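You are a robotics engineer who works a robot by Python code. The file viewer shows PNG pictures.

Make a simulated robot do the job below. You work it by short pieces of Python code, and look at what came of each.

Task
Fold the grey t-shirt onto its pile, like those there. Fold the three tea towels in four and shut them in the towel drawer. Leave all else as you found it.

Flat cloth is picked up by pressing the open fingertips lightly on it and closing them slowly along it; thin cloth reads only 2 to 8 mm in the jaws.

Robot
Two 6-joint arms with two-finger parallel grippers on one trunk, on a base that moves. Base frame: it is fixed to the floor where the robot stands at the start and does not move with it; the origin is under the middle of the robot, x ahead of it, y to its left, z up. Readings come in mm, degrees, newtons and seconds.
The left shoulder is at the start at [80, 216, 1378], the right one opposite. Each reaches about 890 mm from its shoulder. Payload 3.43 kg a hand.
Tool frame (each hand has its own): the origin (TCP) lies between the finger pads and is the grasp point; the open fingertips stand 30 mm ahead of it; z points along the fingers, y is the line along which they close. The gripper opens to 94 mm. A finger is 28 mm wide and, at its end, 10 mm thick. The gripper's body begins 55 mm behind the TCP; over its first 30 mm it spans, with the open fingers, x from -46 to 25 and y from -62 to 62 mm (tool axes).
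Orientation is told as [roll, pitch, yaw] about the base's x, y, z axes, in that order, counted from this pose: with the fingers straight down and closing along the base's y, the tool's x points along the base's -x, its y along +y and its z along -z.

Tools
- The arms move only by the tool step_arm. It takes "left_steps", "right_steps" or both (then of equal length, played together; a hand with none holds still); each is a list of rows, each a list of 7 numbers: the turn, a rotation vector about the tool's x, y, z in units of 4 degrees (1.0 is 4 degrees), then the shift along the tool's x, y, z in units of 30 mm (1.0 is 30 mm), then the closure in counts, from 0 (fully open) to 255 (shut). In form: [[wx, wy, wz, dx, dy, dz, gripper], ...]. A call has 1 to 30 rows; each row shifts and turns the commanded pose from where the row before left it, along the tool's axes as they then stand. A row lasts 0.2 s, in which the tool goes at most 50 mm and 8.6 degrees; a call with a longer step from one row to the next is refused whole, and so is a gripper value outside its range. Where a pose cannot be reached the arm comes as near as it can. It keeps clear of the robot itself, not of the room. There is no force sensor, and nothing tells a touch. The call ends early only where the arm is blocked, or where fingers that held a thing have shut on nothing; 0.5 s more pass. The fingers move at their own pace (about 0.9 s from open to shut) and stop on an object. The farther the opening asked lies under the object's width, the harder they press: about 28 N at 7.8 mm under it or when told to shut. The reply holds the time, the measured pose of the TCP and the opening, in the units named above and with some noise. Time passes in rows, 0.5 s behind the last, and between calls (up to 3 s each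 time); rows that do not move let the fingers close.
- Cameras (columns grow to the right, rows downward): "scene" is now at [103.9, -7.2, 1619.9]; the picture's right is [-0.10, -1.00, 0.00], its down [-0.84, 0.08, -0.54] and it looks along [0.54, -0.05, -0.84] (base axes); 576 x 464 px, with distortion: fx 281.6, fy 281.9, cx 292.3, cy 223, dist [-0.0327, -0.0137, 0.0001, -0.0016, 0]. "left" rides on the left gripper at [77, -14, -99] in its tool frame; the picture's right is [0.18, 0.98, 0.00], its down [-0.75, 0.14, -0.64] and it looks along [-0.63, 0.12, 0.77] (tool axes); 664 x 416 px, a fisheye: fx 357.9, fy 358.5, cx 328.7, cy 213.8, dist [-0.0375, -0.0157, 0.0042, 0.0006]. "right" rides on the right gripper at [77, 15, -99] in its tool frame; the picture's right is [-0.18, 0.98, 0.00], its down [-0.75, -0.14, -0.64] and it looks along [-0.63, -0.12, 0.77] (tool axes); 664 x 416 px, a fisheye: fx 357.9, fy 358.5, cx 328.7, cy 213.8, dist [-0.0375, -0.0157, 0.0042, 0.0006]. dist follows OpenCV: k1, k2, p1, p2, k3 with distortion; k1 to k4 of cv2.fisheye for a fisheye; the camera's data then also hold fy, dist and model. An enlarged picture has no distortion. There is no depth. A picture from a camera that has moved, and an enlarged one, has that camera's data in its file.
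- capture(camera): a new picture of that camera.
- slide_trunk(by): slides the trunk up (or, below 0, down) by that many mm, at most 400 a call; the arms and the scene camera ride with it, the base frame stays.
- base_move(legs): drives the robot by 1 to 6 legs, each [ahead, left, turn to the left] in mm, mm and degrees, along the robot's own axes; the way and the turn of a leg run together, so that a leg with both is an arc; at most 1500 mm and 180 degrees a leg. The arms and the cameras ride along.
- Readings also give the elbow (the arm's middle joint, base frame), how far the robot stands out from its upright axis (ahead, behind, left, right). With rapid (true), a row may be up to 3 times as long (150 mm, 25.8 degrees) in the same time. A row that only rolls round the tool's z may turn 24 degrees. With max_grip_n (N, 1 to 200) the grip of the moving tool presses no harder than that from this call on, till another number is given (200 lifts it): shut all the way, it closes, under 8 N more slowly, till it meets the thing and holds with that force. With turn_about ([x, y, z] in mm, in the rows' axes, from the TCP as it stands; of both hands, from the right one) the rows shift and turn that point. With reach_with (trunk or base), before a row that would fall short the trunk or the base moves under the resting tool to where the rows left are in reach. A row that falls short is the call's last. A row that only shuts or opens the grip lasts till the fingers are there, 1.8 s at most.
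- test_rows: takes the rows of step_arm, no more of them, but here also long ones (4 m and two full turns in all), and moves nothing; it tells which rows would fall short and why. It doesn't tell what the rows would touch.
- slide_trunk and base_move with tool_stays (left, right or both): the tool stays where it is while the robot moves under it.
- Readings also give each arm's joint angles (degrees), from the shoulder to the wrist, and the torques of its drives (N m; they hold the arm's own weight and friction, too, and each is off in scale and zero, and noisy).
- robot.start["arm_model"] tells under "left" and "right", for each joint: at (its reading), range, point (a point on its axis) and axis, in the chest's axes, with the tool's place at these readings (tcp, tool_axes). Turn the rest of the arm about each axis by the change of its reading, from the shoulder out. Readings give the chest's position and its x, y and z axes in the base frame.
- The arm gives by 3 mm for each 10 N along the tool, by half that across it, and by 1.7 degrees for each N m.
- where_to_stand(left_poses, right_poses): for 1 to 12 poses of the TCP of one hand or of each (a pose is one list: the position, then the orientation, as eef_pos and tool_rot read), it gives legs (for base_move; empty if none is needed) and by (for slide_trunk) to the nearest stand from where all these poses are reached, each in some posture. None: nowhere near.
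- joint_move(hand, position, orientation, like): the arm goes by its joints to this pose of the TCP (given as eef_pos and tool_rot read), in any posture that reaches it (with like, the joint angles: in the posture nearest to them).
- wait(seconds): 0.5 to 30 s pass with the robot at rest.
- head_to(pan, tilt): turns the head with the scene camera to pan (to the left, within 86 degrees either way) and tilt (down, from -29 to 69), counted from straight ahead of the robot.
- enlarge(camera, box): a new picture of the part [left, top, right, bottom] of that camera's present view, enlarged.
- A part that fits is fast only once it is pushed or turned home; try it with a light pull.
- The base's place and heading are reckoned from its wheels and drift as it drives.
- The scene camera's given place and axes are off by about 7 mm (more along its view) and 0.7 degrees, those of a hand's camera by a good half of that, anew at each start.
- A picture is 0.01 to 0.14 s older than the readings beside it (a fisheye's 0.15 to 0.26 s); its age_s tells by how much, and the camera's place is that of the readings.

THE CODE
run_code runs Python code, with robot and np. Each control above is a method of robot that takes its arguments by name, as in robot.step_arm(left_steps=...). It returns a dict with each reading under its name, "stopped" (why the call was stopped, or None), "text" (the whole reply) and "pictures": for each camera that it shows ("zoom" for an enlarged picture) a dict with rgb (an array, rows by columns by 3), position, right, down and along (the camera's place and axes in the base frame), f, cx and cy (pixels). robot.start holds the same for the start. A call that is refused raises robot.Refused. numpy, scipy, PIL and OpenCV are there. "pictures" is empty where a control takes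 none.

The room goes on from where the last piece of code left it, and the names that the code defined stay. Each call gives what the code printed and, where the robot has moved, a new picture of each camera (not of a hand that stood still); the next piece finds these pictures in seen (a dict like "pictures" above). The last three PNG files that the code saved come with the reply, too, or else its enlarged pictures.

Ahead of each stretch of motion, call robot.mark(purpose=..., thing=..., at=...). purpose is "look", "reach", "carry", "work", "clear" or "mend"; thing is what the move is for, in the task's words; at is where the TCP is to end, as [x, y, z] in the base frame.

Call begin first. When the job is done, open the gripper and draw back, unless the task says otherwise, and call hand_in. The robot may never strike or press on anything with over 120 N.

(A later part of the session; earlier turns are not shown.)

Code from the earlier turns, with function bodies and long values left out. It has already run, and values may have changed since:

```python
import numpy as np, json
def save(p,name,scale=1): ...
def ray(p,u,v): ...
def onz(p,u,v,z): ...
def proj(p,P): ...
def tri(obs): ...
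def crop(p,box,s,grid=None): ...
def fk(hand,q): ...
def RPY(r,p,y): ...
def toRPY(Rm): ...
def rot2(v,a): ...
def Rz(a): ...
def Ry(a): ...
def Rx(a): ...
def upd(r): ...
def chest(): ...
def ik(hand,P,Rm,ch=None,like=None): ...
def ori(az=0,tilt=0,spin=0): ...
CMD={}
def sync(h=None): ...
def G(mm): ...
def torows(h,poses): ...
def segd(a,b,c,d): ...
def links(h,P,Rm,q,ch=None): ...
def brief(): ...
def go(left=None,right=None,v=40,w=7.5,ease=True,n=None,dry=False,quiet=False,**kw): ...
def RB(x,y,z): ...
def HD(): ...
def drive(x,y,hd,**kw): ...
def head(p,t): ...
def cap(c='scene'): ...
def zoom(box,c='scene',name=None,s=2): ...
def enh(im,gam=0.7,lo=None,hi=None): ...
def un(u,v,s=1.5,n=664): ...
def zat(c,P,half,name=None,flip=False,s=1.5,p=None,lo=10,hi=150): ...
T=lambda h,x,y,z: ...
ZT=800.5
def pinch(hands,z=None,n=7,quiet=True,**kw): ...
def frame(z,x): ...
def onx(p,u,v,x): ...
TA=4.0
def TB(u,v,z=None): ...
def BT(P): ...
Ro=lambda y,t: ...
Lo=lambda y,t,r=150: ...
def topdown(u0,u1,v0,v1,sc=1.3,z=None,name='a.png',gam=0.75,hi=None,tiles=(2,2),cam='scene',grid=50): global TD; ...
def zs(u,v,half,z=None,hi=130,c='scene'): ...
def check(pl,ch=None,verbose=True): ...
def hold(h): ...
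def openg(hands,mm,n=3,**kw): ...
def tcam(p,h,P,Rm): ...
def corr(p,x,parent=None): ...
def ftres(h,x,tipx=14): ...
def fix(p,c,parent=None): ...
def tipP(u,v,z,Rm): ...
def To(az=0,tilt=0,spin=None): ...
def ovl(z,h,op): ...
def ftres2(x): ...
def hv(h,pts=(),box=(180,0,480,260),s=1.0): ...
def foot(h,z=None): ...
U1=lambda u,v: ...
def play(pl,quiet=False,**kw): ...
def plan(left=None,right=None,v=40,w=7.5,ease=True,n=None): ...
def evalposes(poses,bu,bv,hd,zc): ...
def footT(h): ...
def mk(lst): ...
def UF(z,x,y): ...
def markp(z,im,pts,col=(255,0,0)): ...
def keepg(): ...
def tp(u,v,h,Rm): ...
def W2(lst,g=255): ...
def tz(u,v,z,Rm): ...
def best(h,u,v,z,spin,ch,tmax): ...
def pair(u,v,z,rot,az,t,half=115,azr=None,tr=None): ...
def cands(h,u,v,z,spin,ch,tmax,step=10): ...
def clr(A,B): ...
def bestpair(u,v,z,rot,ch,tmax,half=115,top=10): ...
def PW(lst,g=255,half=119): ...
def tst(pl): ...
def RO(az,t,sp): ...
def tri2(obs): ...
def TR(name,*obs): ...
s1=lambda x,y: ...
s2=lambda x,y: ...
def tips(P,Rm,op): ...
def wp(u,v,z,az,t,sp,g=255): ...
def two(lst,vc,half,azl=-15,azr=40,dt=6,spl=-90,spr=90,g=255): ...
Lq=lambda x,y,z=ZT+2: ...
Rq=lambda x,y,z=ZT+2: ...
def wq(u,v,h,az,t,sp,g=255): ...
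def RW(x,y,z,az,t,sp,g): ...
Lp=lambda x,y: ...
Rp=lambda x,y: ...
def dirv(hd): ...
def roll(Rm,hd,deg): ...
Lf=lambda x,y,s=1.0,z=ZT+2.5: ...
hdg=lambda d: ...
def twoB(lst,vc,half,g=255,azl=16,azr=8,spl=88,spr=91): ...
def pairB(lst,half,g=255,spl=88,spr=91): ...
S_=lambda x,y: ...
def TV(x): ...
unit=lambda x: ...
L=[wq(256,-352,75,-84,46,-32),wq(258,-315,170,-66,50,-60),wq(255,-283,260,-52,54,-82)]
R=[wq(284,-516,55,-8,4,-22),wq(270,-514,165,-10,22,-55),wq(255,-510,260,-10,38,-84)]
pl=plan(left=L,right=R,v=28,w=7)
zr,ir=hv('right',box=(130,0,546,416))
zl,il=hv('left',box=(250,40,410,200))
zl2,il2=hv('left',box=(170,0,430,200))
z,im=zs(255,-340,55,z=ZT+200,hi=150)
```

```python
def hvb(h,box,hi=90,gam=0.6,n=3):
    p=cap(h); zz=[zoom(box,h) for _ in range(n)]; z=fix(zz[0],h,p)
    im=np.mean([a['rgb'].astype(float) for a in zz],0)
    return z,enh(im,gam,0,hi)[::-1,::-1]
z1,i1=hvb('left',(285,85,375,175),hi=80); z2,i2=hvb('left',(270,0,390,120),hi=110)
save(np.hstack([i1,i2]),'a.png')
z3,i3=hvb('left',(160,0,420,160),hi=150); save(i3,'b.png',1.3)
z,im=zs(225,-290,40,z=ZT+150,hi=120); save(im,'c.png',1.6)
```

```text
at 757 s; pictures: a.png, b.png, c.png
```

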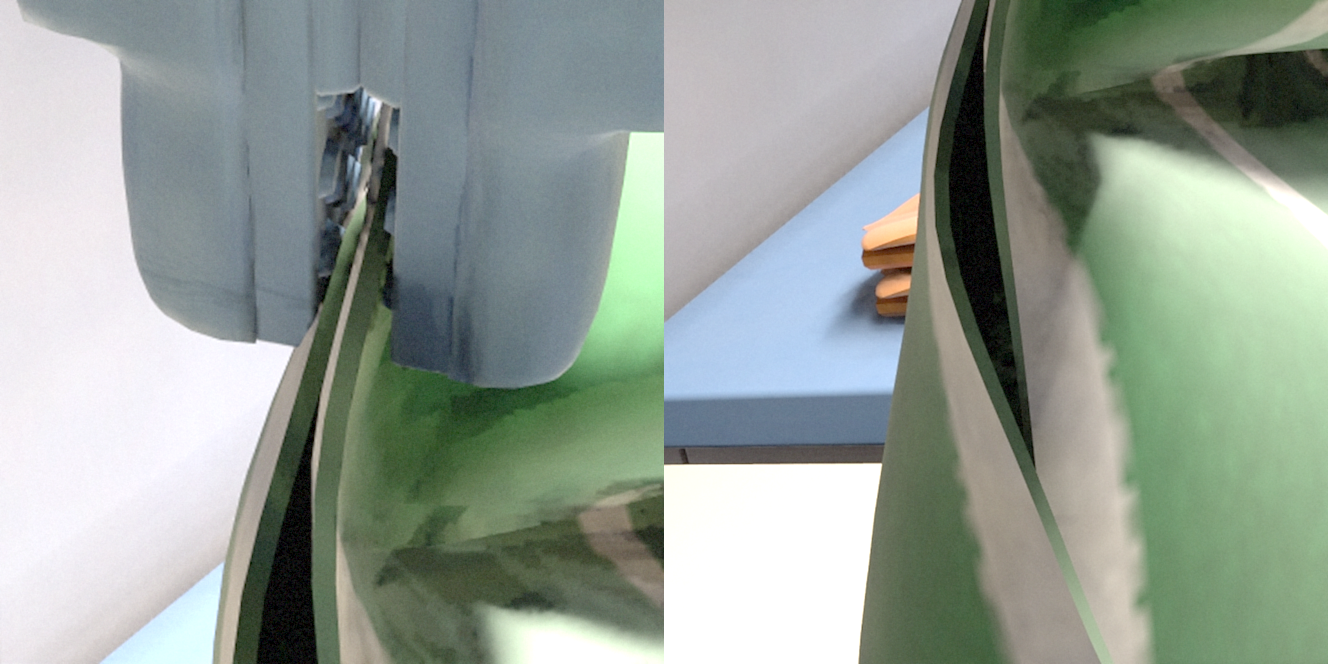

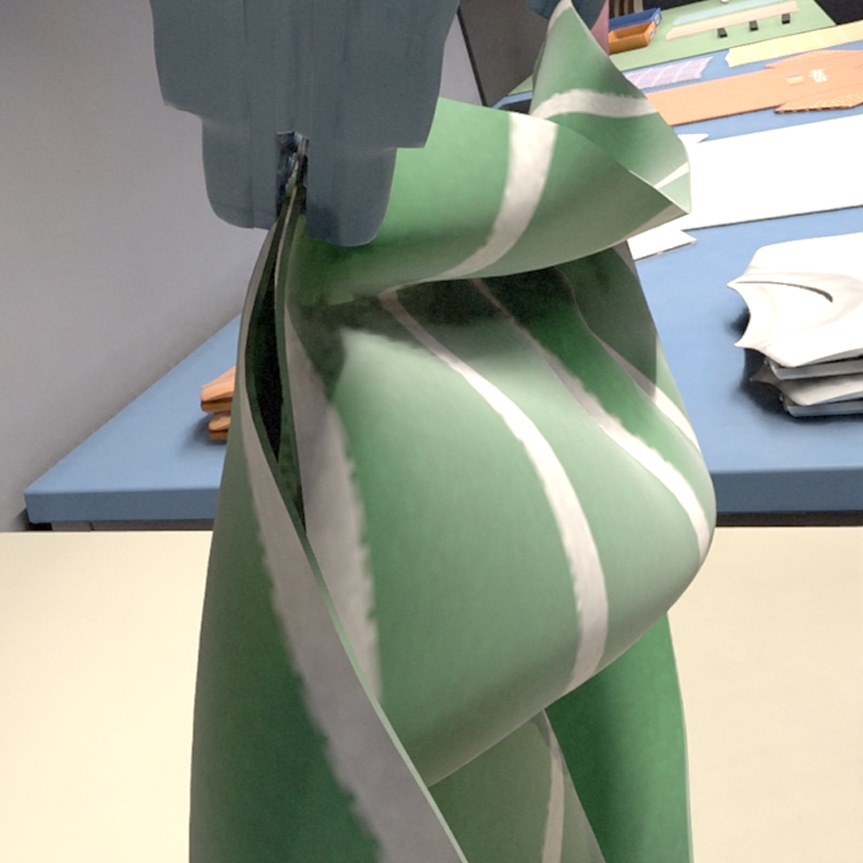

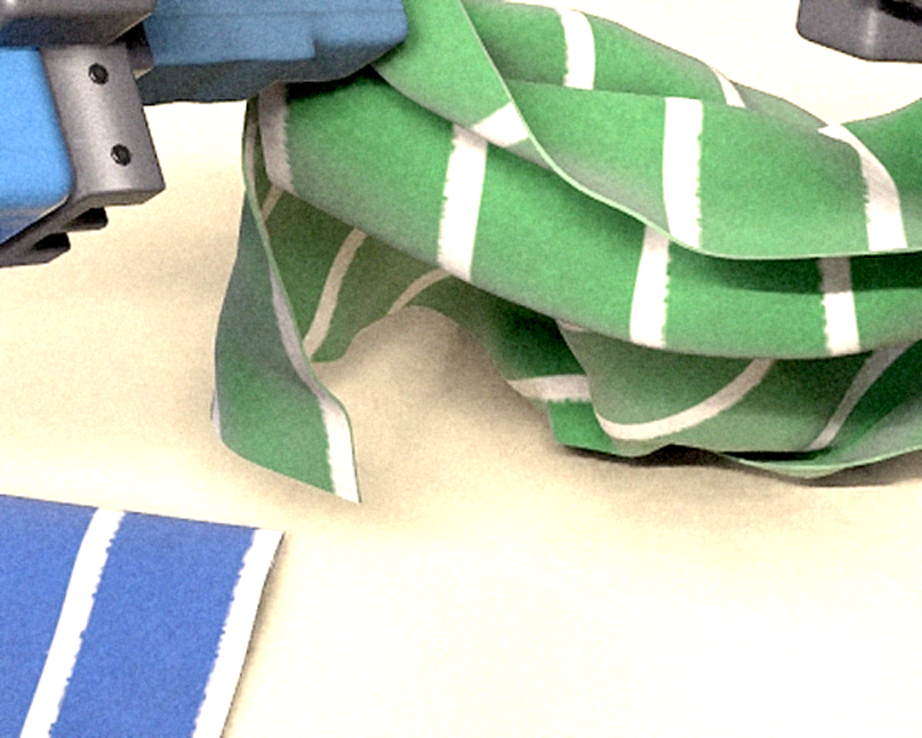

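```python
for az,t in[(-90,70),(-80,70),(-70,70),(-90,60),(-80,60),(-70,60),(-90,80)]:
    out=[]
    for h,v in[(195,-400),(150,-440),(120,-450)]:
        PL,RL,_=wq(250,v,h,az,t,-90); PR,RR,_=wq(255,-490,425,-10,45,-88)
        out.append(evalposes([(PL,RL,PR,RR)],-325,-436,0,1505))
    print(az,t,out)
```

```text
-90 70 [(np.float64(13.6), 202), (np.float64(-0.9), 157), (np.float64(-11.5), 160)]
-80 70 [(np.float64(14.5), 201), (np.float64(12.7), 210), (np.float64(1.7), 190)]
-70 70 [(np.float64(14.5), 200), (np.float64(14.5), 210), (np.float64(13.7), 224)]
-90 60 [(np.float64(14.5), 183), (np.float64(11.6), 175), (np.float64(1.3), 156)]
-80 60 [(np.float64(14.5), 182), (np.float64(14.5), 191), (np.float64(13.9), 196)]
-70 60 [(np.float64(14.5), 181), (np.float64(14.5), 190), (np.float64(14.5), 211)]
-90 80 [(np.float64(-0.0), 181), (np.float64(-14.9), 172), (np.float64(-25.8), 176)]
at 757 s; pictures: none, as the robot has not moved
```

```python
robot.mark(purpose='mend',thing='green tea towel',at=list(wq(250,-400,195,-72,66,-88)[0].round()))
upd(robot.slide_trunk(by=90)); sync()
L=[wq(253,-320,270,-62,60,-86),wq(250,-402,197,-72,66,-88)]
R=[wq(255,-500,395,-10,42,-86),wq(255,-490,425,-10,45,-88)]
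go(left=L,right=R,v=28,w=7)
zl,il=hv('left',box=(130,0,546,416)); zr,ir=hv('right',box=(130,0,546,416)); save(np.hstack([il,ir]),'b.png')
z,im=zs(255,-420,90,z=ZT+200,hi=170); save(im,'a.png',1.4)
```

```text
left rows 9 margin 25.1 at 0 [ 14  10   0 109  48 -90 -83] jump 5
right rows 9 margin 14.5 at 7 [ -30   19    0  120  -27 -101  103] jump 1
arm-arm clearance 131 at 0
left arm-table 238 at 8 hand body-table 154 at 8
right arm-table 332 at 0 hand body-table 380 at 0
left [922.5, -116.1, 1011.0] [32.3, -61.7, -103.7] open 2.5 err [ 0.3 -0.9  1.3] tq [1.56, 11.16, 0.03, 6.96, 0.29, -0.19, 0.09]
right [923.5, -226.0, 1246.0] [44.1, -8.4, -87.4] open 2.5 err [ 1.  -0.2 -0.7] tq [1.2, 12.07, -0.72, 4.88, -0.47, 0.9, 0.15]
t 760.7 base [363.3, -219.8, 3.8] chest z 1505.9 stopped None
at 762 s; pictures: scene, right, left, b.png, a.png
```

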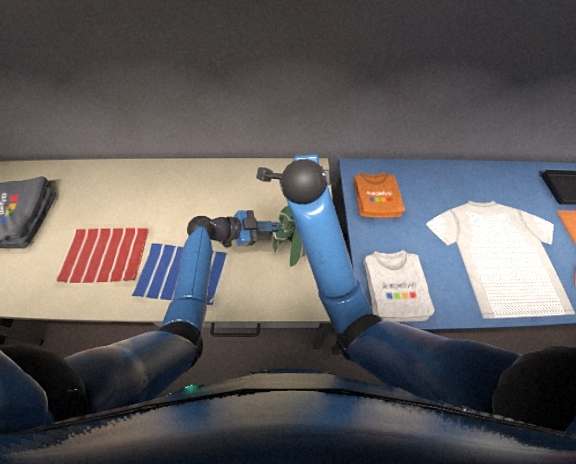

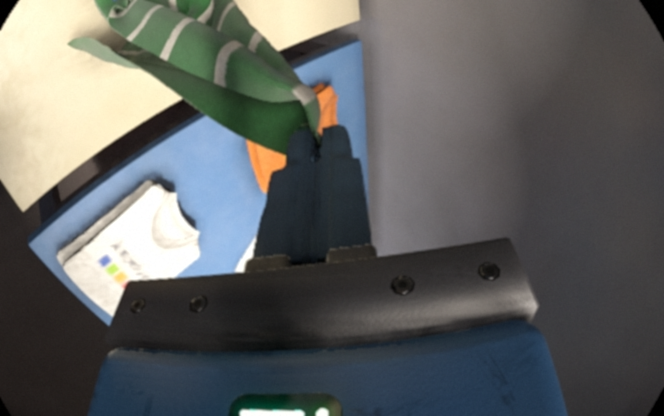

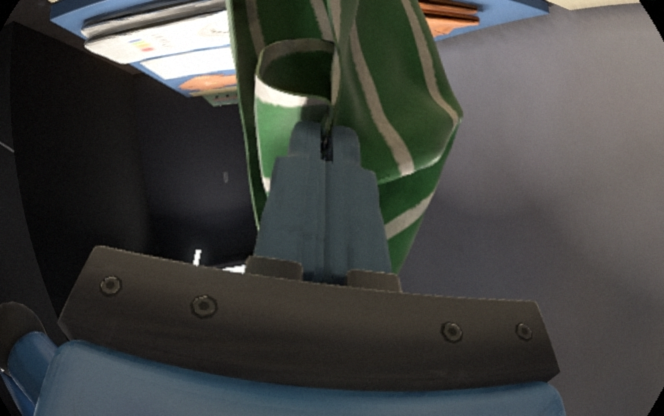

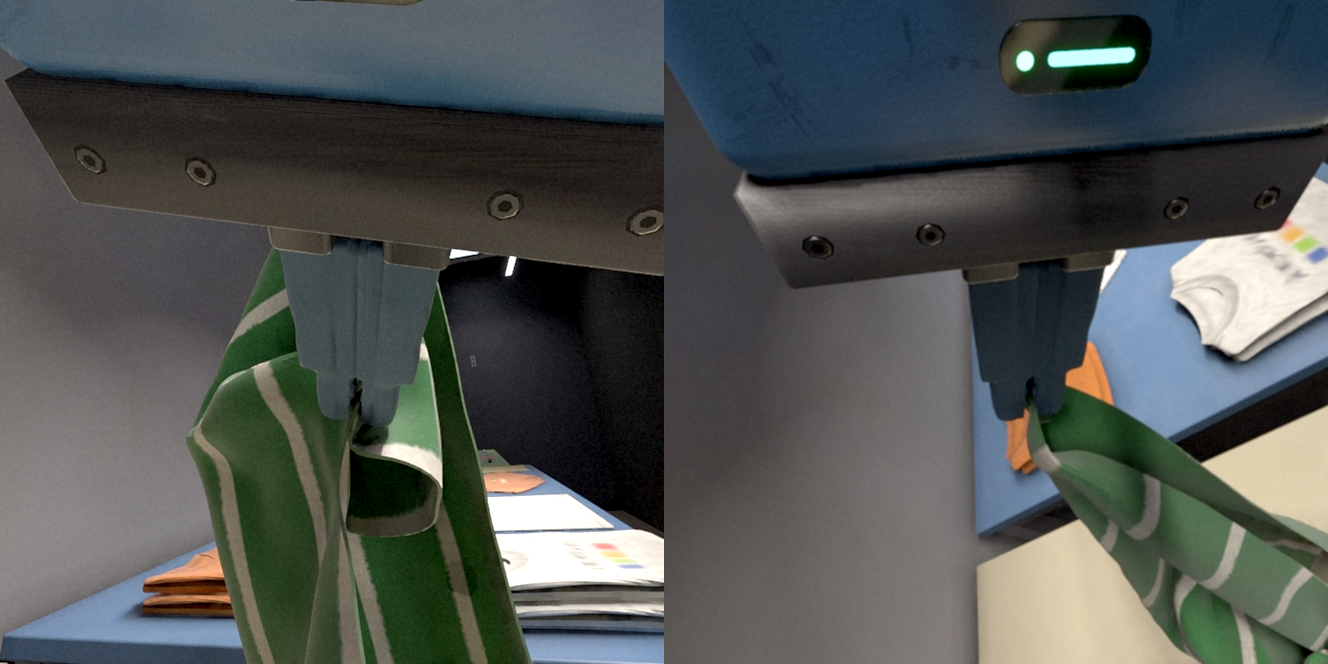

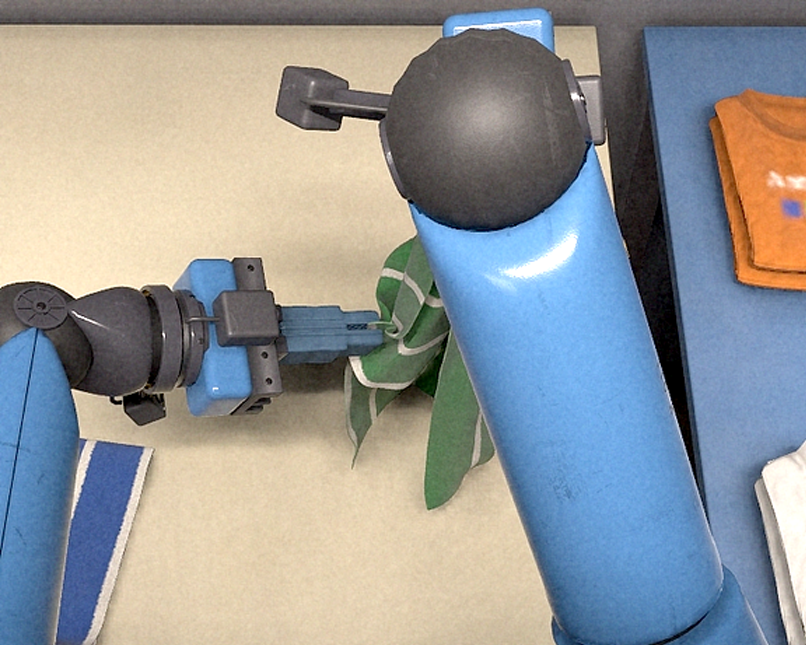

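```python
openg(['left'],45,n=4)
brief()
zl,il=hv('left',box=(130,0,546,416)); zr,ir=hv('right',box=(200,0,500,300)); save(np.hstack([il,ir]),'b.png')
zB,im=zs(255,-420,60,z=ZT+150,hi=150); save(im,'a.png',1.6)
```

```text
left [922.1, -115.5, 1010.2] [32.2, -61.7, -103.6] open 45.4 err [-0.1 -0.3  0.5] tq [0.66, 12.54, 0.02, 8.37, 1.14, -0.13, 0.07]
right [923.3, -226.0, 1246.9] [44.2, -8.3, -87.5] open 2.5 err [ 0.8 -0.2  0.2] tq [0.95, 10.46, -0.71, 3.82, -0.33, 0.62, 0.04]
t 764.0 base [363.3, -219.8, 3.8] chest z 1505.8 stopped None
at 765 s; pictures: scene, left, b.png, a.png
```

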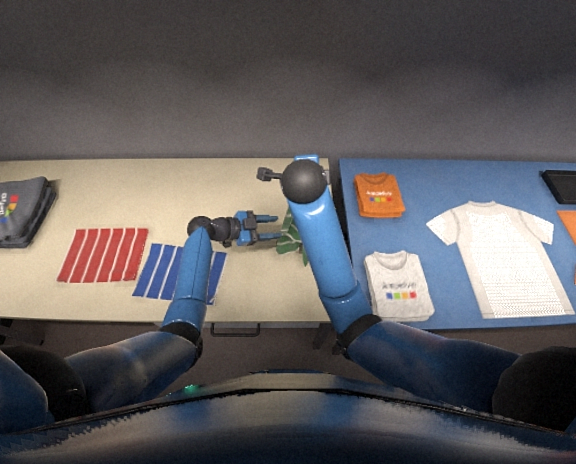

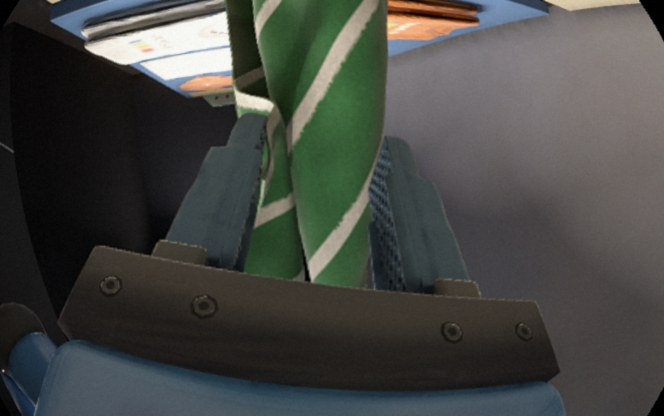

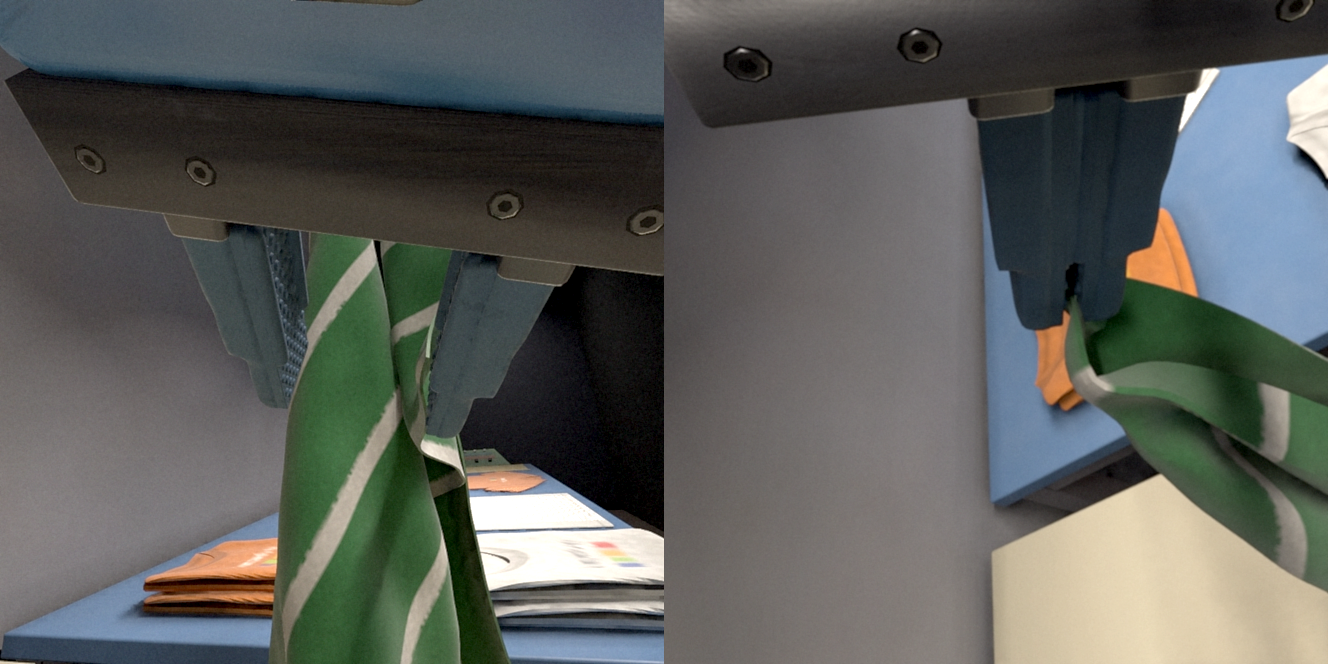

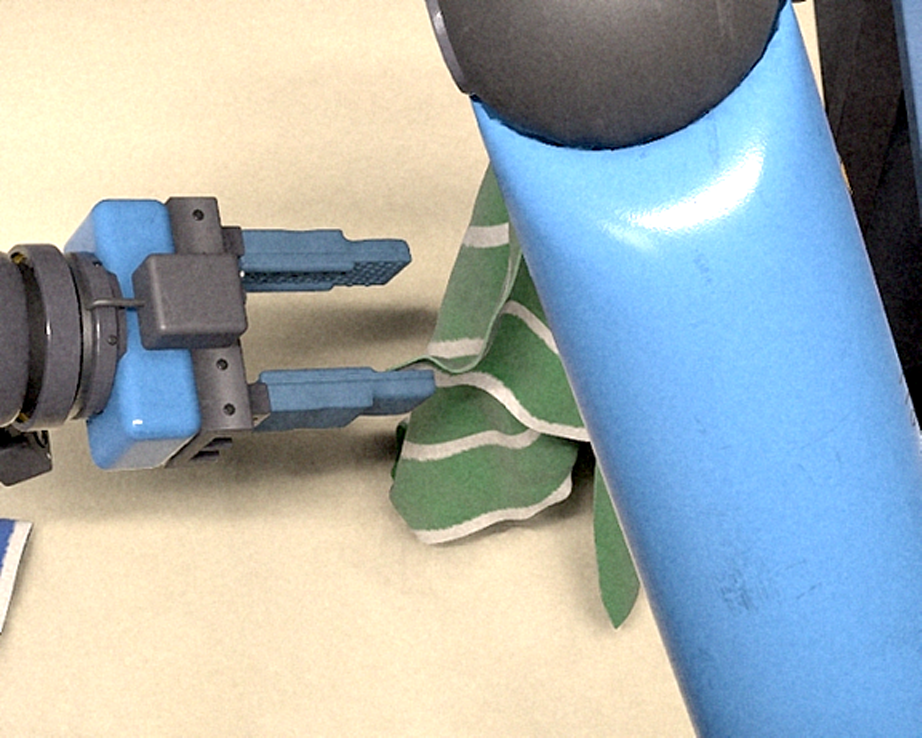

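```python
z1,i1=hvb('left',(210,70,340,230),hi=130,gam=0.7); 
zB,im=zs(235,-405,22,z=ZT+197,hi=130)
print(i1.shape,im.shape); save(i1,'a.png',1.4); save(im,'b.png',1.5)
```

```text
(664, 664, 3) (461, 576, 3)
at 765 s; pictures: a.png, b.png
```

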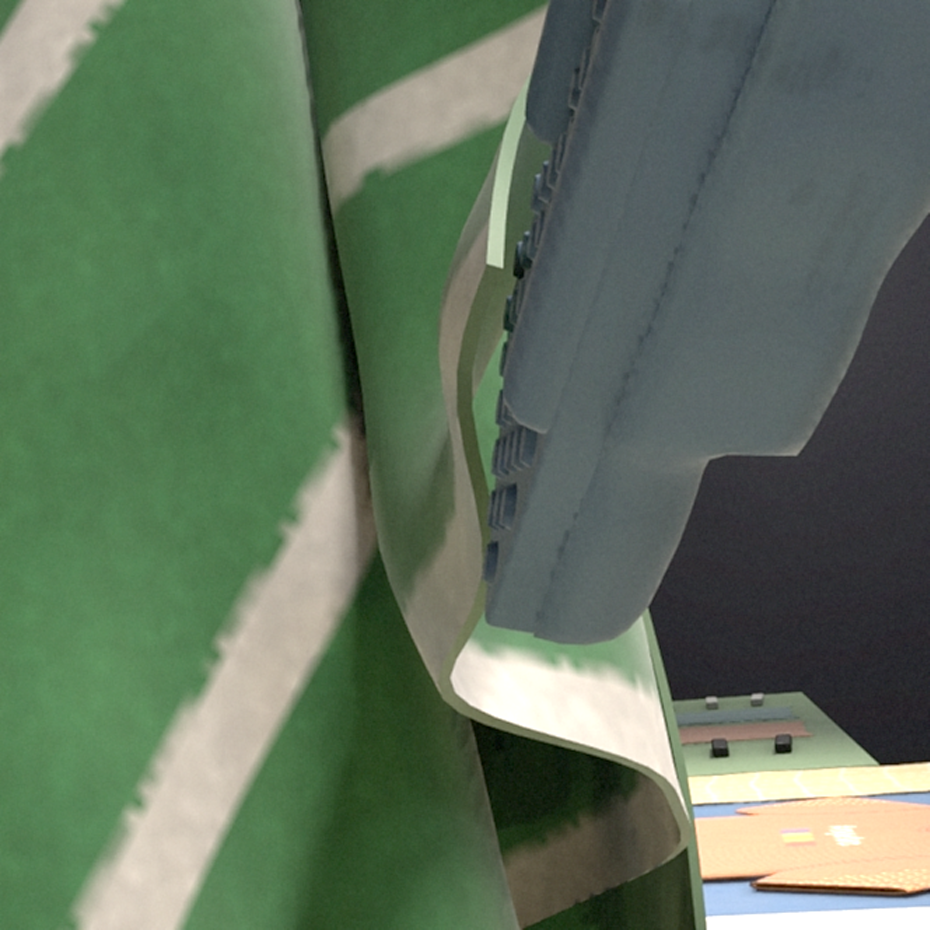

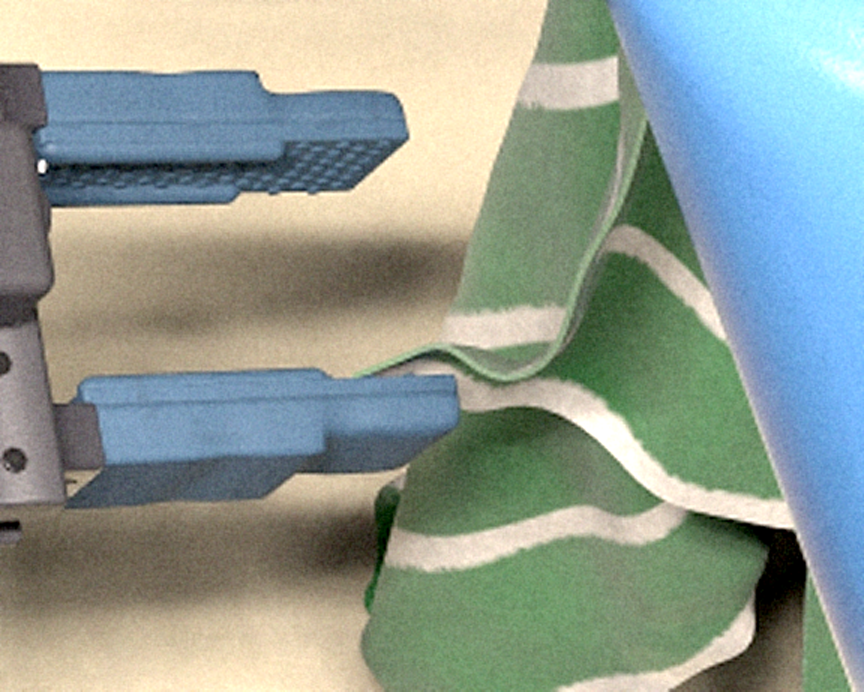

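```python
p,Rm,g=CMD['left']; yn=Rm[:,1]*(1 if (Rz(-TA)@Rm[:,1])[0]<0 else -1)
pl={'left':[(p+yn*10*min(1,max(0,(i-2)/6)),Rm,g+(255-g)*min(1,i/7)) for i in range(1,10)]}
r=play(pl,quiet=True); brief()
z1,i1=hvb('left',(230,40,420,230),hi=130,gam=0.7); 
zB,im=zs(235,-405,26,z=ZT+197,hi=130)
save(i1,'a.png',1.3); save(im,'b.png',1.5)
```

```text
left [912.2, -118.0, 1007.4] [32.1, -61.7, -103.4] open 2.0 err [-0.6 -0.3  0.2] tq [0.65, 12.5, 0.04, 8.37, 1.16, -0.14, 0.05]
right [923.3, -226.0, 1247.0] [44.2, -8.3, -87.5] open 2.5 err [ 0.8 -0.2  0.3] tq [0.88, 10.59, -0.41, 3.85, -0.32, 0.6, 0.11]
t 767.4 base [363.3, -219.8, 3.8] chest z 1505.8 stopped None
at 767 s; pictures: scene, left, a.png, b.png
```

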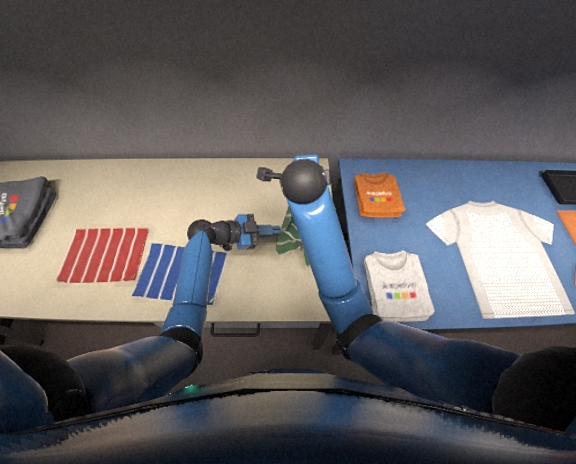

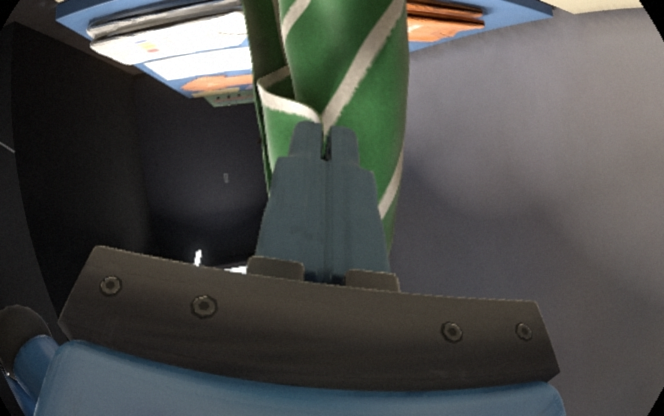

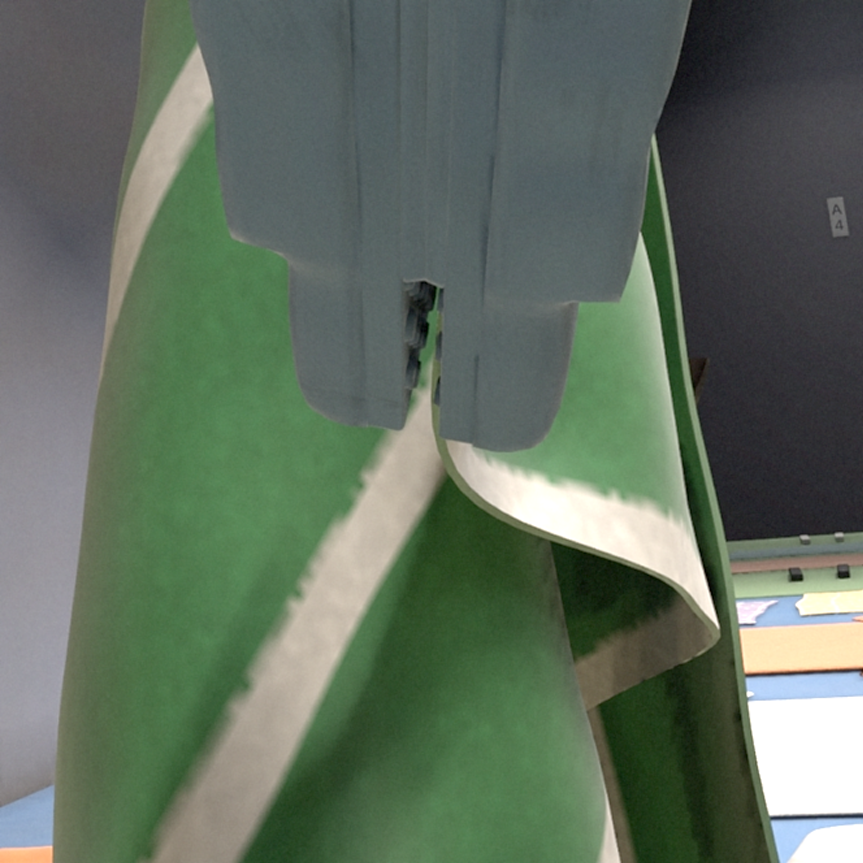

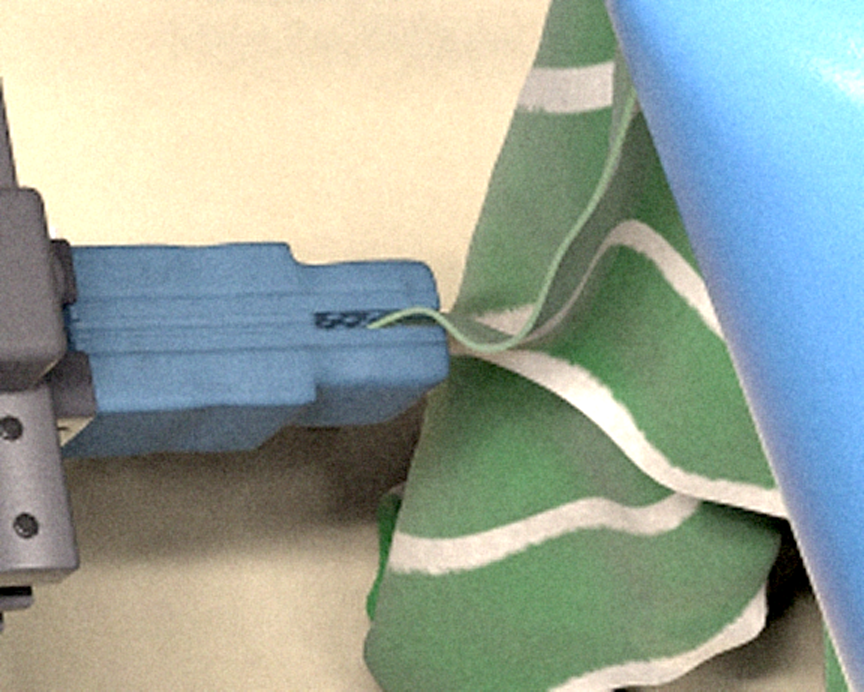

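```python
L=[wq(246,-350,235,-62,60,-88),wq(250,-290,325,-45,53,-90),wq(255,-262,425,-30,48,-90)]
R=[wq(255,-497,425,-10,45,-88),wq(255,-506,425,-10,45,-89),wq(255,-515,425,-10,45,-90)]
robot.mark(purpose='work',thing='green tea towel',at=list(L[-1][0].round()))
go(left=L,right=R,v=28,w=7)
zl,il=hv('left',box=(130,0,546,416)); zr,ir=hv('right',box=(130,0,546,416)); save(np.hstack([il,ir]),'b.png')
zB,im=zs(255,-390,100,z=ZT+230,hi=170); save(im,'a.png',1.6)
```

```text
left rows 12 margin 16.7 at 11 [  9  13   0 127  28 -98 -83] jump 7
right rows 12 margin 14.5 at 0 [ -30   19    0  120  -27 -100  103] jump 0
arm-arm clearance 125 at 11
left arm-table 245 at 0 hand body-table 161 at 0
right arm-table 334 at 11 hand body-table 439 at 2
left [906.9, 10.0, 1245.9] [43.8, -22.0, -95.0] open 1.7 err [-0.7  0.8  0.3] tq [1.07, 11.16, 0.06, 7.4, 0.51, 0.68, 0.0]
right [925.3, -251.6, 1247.2] [44.5, -6.8, -88.9] open 2.5 err [ 1.1 -0.9  0.5] tq [0.55, 10.15, -0.35, 3.54, -0.38, 0.58, 0.03]
t 770.4 base [363.3, -219.8, 3.8] chest z 1505.8 stopped None
at 773 s; pictures: scene, right, left, b.png, a.png
```

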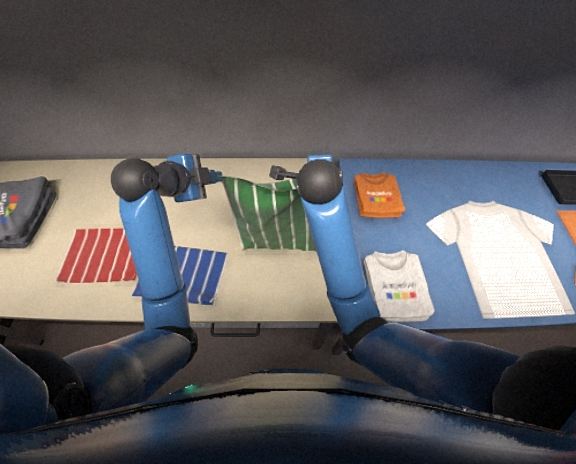

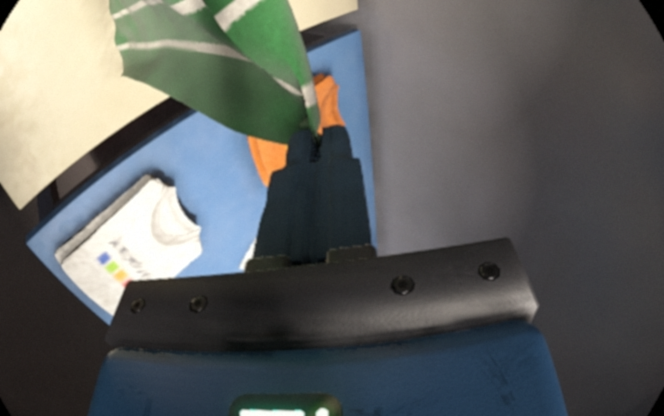

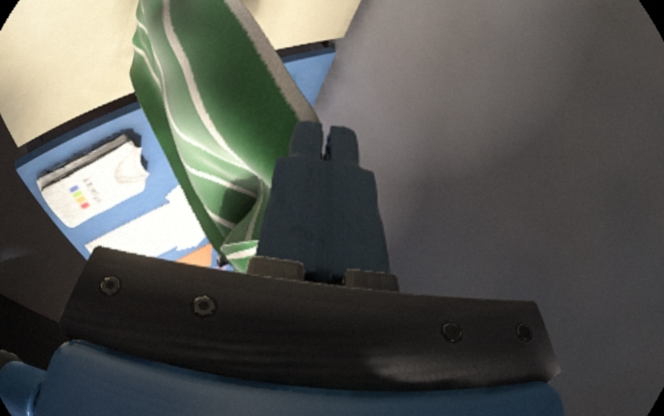

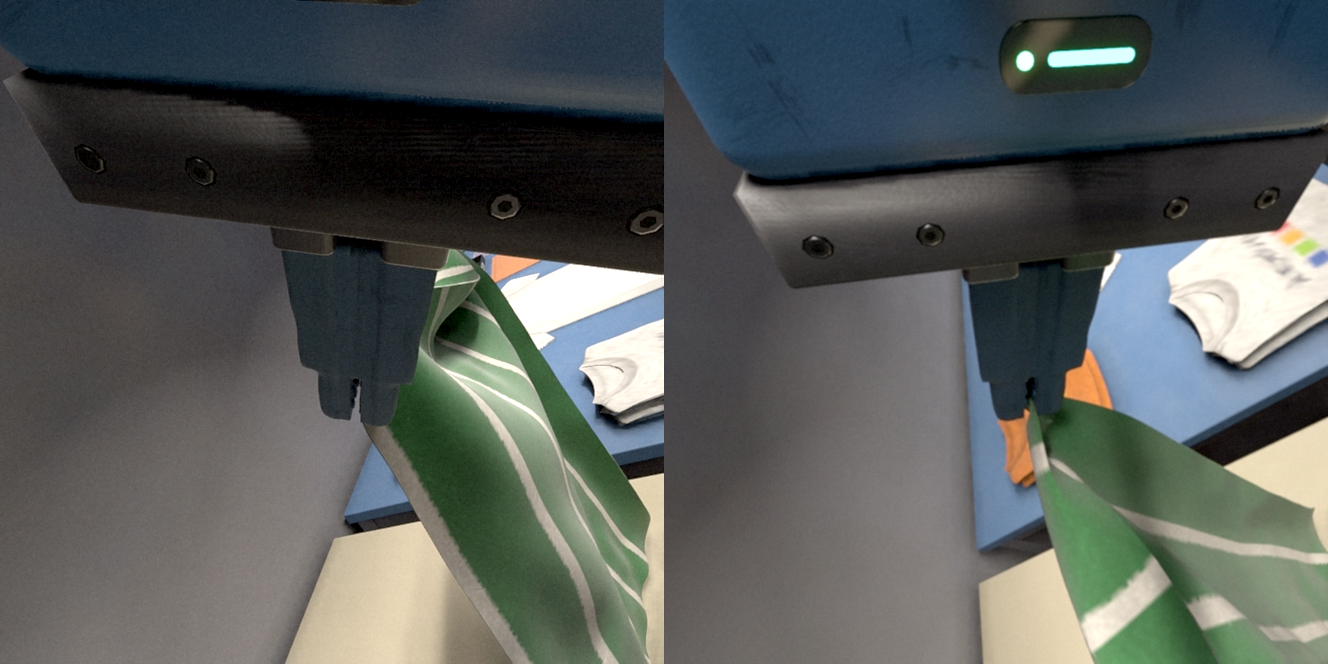

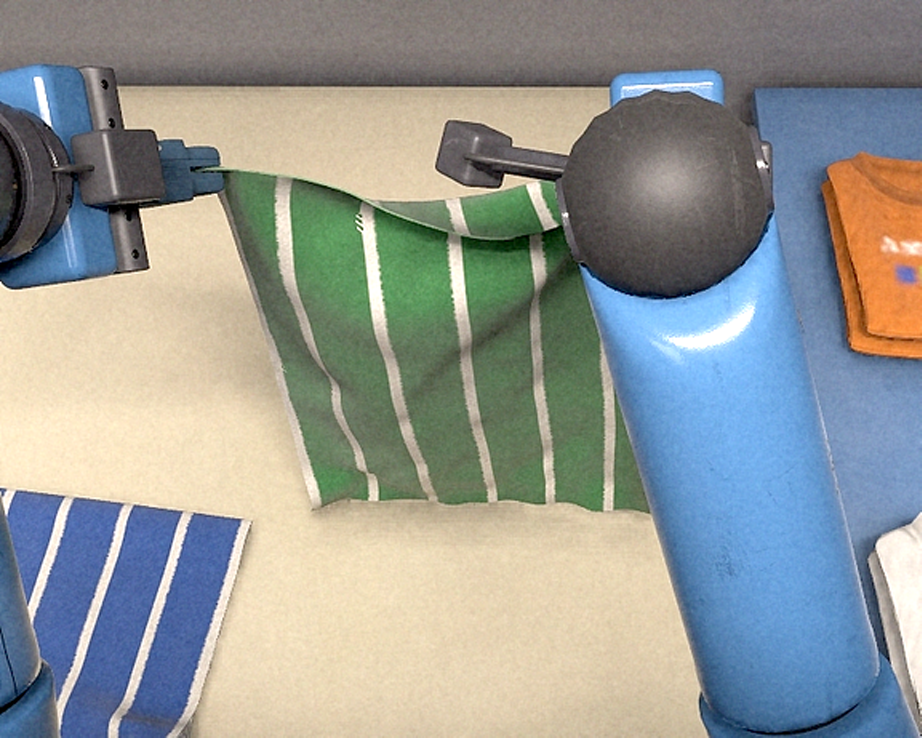

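```python
TR('BR',Lp(648,517),Rp(1312,508))
for z in(ZT,ZT+10,ZT+20): print(z-ZT,BT(onz(zB,315/1.6,510/1.6,z)).round(),Rq(1312,508,z),Lq(648,517,z))
for x,y in[(375,499),(433,500),(492,502),(549,502),(608,510)]: print(BT(onz(zB,x/1.6,y/1.6,ZT+5)).round())
for h in('left','right'): print(h,BT(T(h,0,0,30)).round(1))
z1,i1=hvb('left',(130,0,330,200),hi=200,gam=0.8); z2,i2=hvb('right',(60,0,300,200),hi=200,gam=0.8); save(np.hstack([i1,i2]),'b.png')
z,im=zs(250,-380,45,z=ZT+10,hi=150); save(im,'a.png',1.6)
```

```text
BR [ 245. -544.  819.] [6.4 6.4]
0.0 [ 271. -257.  800.] [ 254. -549.  800.] [ 241. -559.  800.]
10.0 [ 266. -259.  810.] [ 252. -547.  810.] [ 239. -551.  810.]
20.0 [ 260. -261.  820.] [ 251. -544.  820.] [ 238. -542.  820.]
[ 278. -306.  806.]
[ 277. -354.  806.]
[ 275. -403.  806.]
[ 275. -450.  806.]
[ 267. -498.  805.]
left [ 254.3 -261.3 1225.8]
right [ 256.  -515.8 1226. ]
at 773 s; pictures: b.png, a.png
```

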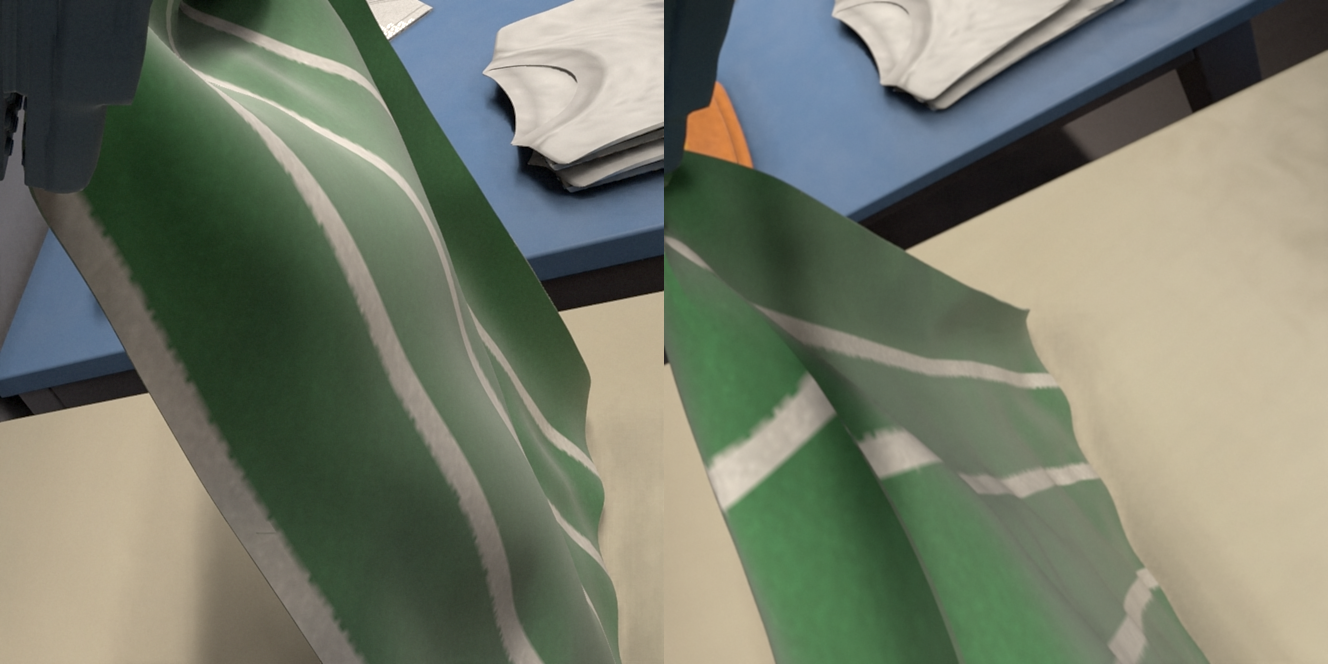

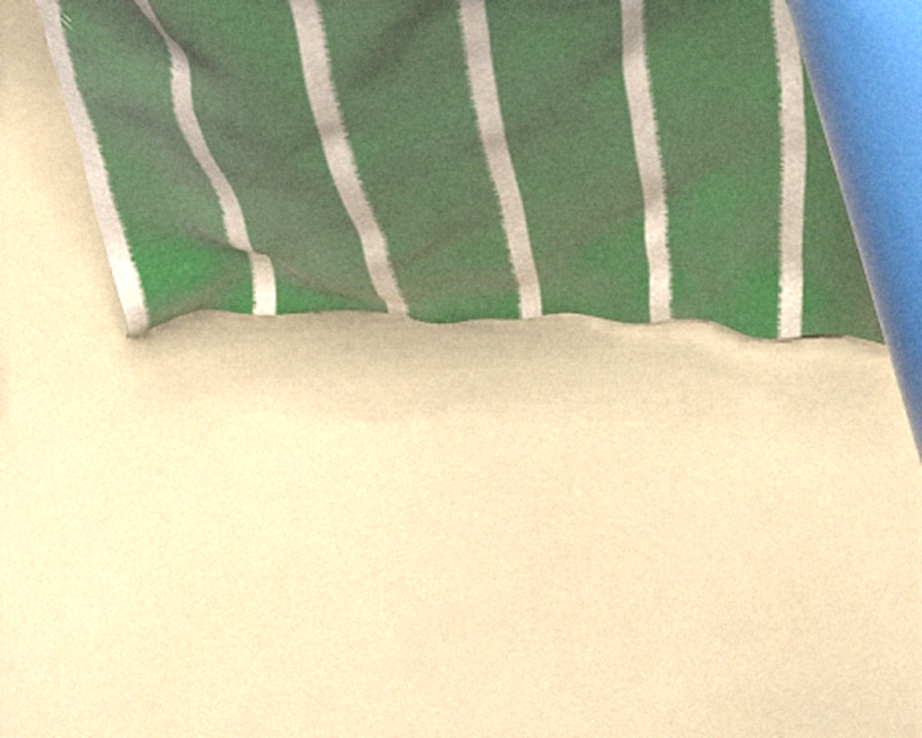

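```python
def gp(u,h,t,azl=-30,spl=-90,tr=None,azr=-10,spr=-90,vl=-255,vr=-520):
    PL,RL,_=wq(u,vl,h,azl,t,spl); PR,RR,_=wq(u,vr,h,azr,t-3 if tr is None else tr,spr); return (PL,RL,PR,RR)
for bu in(-470,-490,-510):
    print(bu,[evalposes([gp(*a)],bu,-436,0,1505) for a in[(15,436,52),(15,436,58),(60,395,50),(280,170,48),(300,150,52),(160,115,42),(55,8,40),(55,8,30)]])
```

```text
-470 [(np.float64(2.4), 139), (np.float64(2.6), 141), (np.float64(13.5), 138), (np.float64(18.6), 137), (np.float64(5.6), 139), (np.float64(44.4), 134), (np.float64(34.9), 133), (np.float64(35.5), 128)]
-490 [(np.float64(5.7), 139), (np.float64(5.7), 141), (np.float64(17.0), 138), (np.float64(10.7), 137), (np.float64(-2.2), 139), (np.float64(37.5), 134), (np.float64(29.8), 133), (np.float64(29.8), 128)]
-510 [(np.float64(9.1), 139), (np.float64(8.9), 141), (np.float64(20.5), 138), (np.float64(2.7), 137), (np.float64(-10.2), 139), (np.float64(30.5), 134), (np.float64(24.5), 133), (np.float64(24.0), 128)]
at 773 s; pictures: none, as the robot has not moved
```

```python
def g2(lst,vl=-255,vr=-520,g=255):
    return dict(left=[wq(u,vl,h,azl,t,spl,g) for u,h,t,azl,spl in lst],right=[wq(u,vr,h,-10,t-3,-90,g) for u,h,t,azl,spl in lst])
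robot.mark(purpose='carry',thing='green tea towel',at=list(wq(25,-255,436,-30,52,-90)[0].round()))
go(**g2([(190,436,52,-30,-90)]),v=16,w=5)
B=TB(-490,-436,0); drive(B[0],B[1],TA); sync(); brief()
for h in('left','right'): print(h,BT(T(h,0,0,30)).round(1))
zl,il=hv('left',box=(130,0,546,416)); zr,ir=hv('right',box=(130,0,546,416)); save(np.hstack([il,ir]),'b.png')
zB,im=zs(25,-390,100,z=ZT+230,hi=170); save(im,'a.png',1.6)
```

```text
left rows 6 margin 7.0 at 5 [ 13   4   0 140  33 -99 -84] jump 3
right rows 6 margin 11.6 at 5 [ -33    9    0  135  -31 -102  104] jump 3
arm-arm clearance 127 at 0
left arm-table 327 at 0 hand body-table 433 at 0
right arm-table 333 at 1 hand body-table 439 at 0
left [841.2, 12.9, 1255.3] [47.7, -23.2, -96.3] open 1.7 err [0.1 0.7 0.3] tq [0.59, 9.03, 0.08, 6.72, 0.49, 0.67, 0.06]
right [858.8, -260.1, 1256.9] [48.1, -7.6, -89.4] open 2.5 err [0.5 0.  0.7] tq [1.34, 8.12, -0.41, 3.3, -0.32, 0.63, 0.09]
t 774.9 base [363.2, -219.8, 3.8] chest z 1505.8 stopped None
left [671.2, 10.9, 1256.2] [48.3, -23.2, -96.1] open 1.7 err [0. 0. 0.] tq [0.83, 8.28, 0.08, 7.1, 0.38, 0.82, 0.03]
right [691.8, -262.4, 1257.6] [48.4, -7.6, -89.0] open 2.5 err [0. 0. 0.] tq [1.14, 7.64, -0.44, 3.77, -0.38, 0.7, 0.04]
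t 777.1 base [197.2, -221.1, 4.0] chest z 1505.9 stopped None
left [671.2, 10.9, 1256.2] [48.3, -23.2, -96.1] open 1.7 err [0. 0. 0.] tq [0.83, 8.28, 0.08, 7.1, 0.38, 0.82, 0.03]
right [691.8, -262.4, 1257.6] [48.4, -7.6, -89.0] open 2.5 err [0. 0. 0.] tq [1.14, 7.64, -0.44, 3.77, -0.38, 0.7, 0.04]
t 777.1 base [197.2, -221.1, 4.0] chest z 1505.9 stopped None
left [  20.6 -244.3 1237.9]
right [  23.7 -510.5 1237.9]
at 781 s; pictures: scene, right, left, b.png, a.png
```

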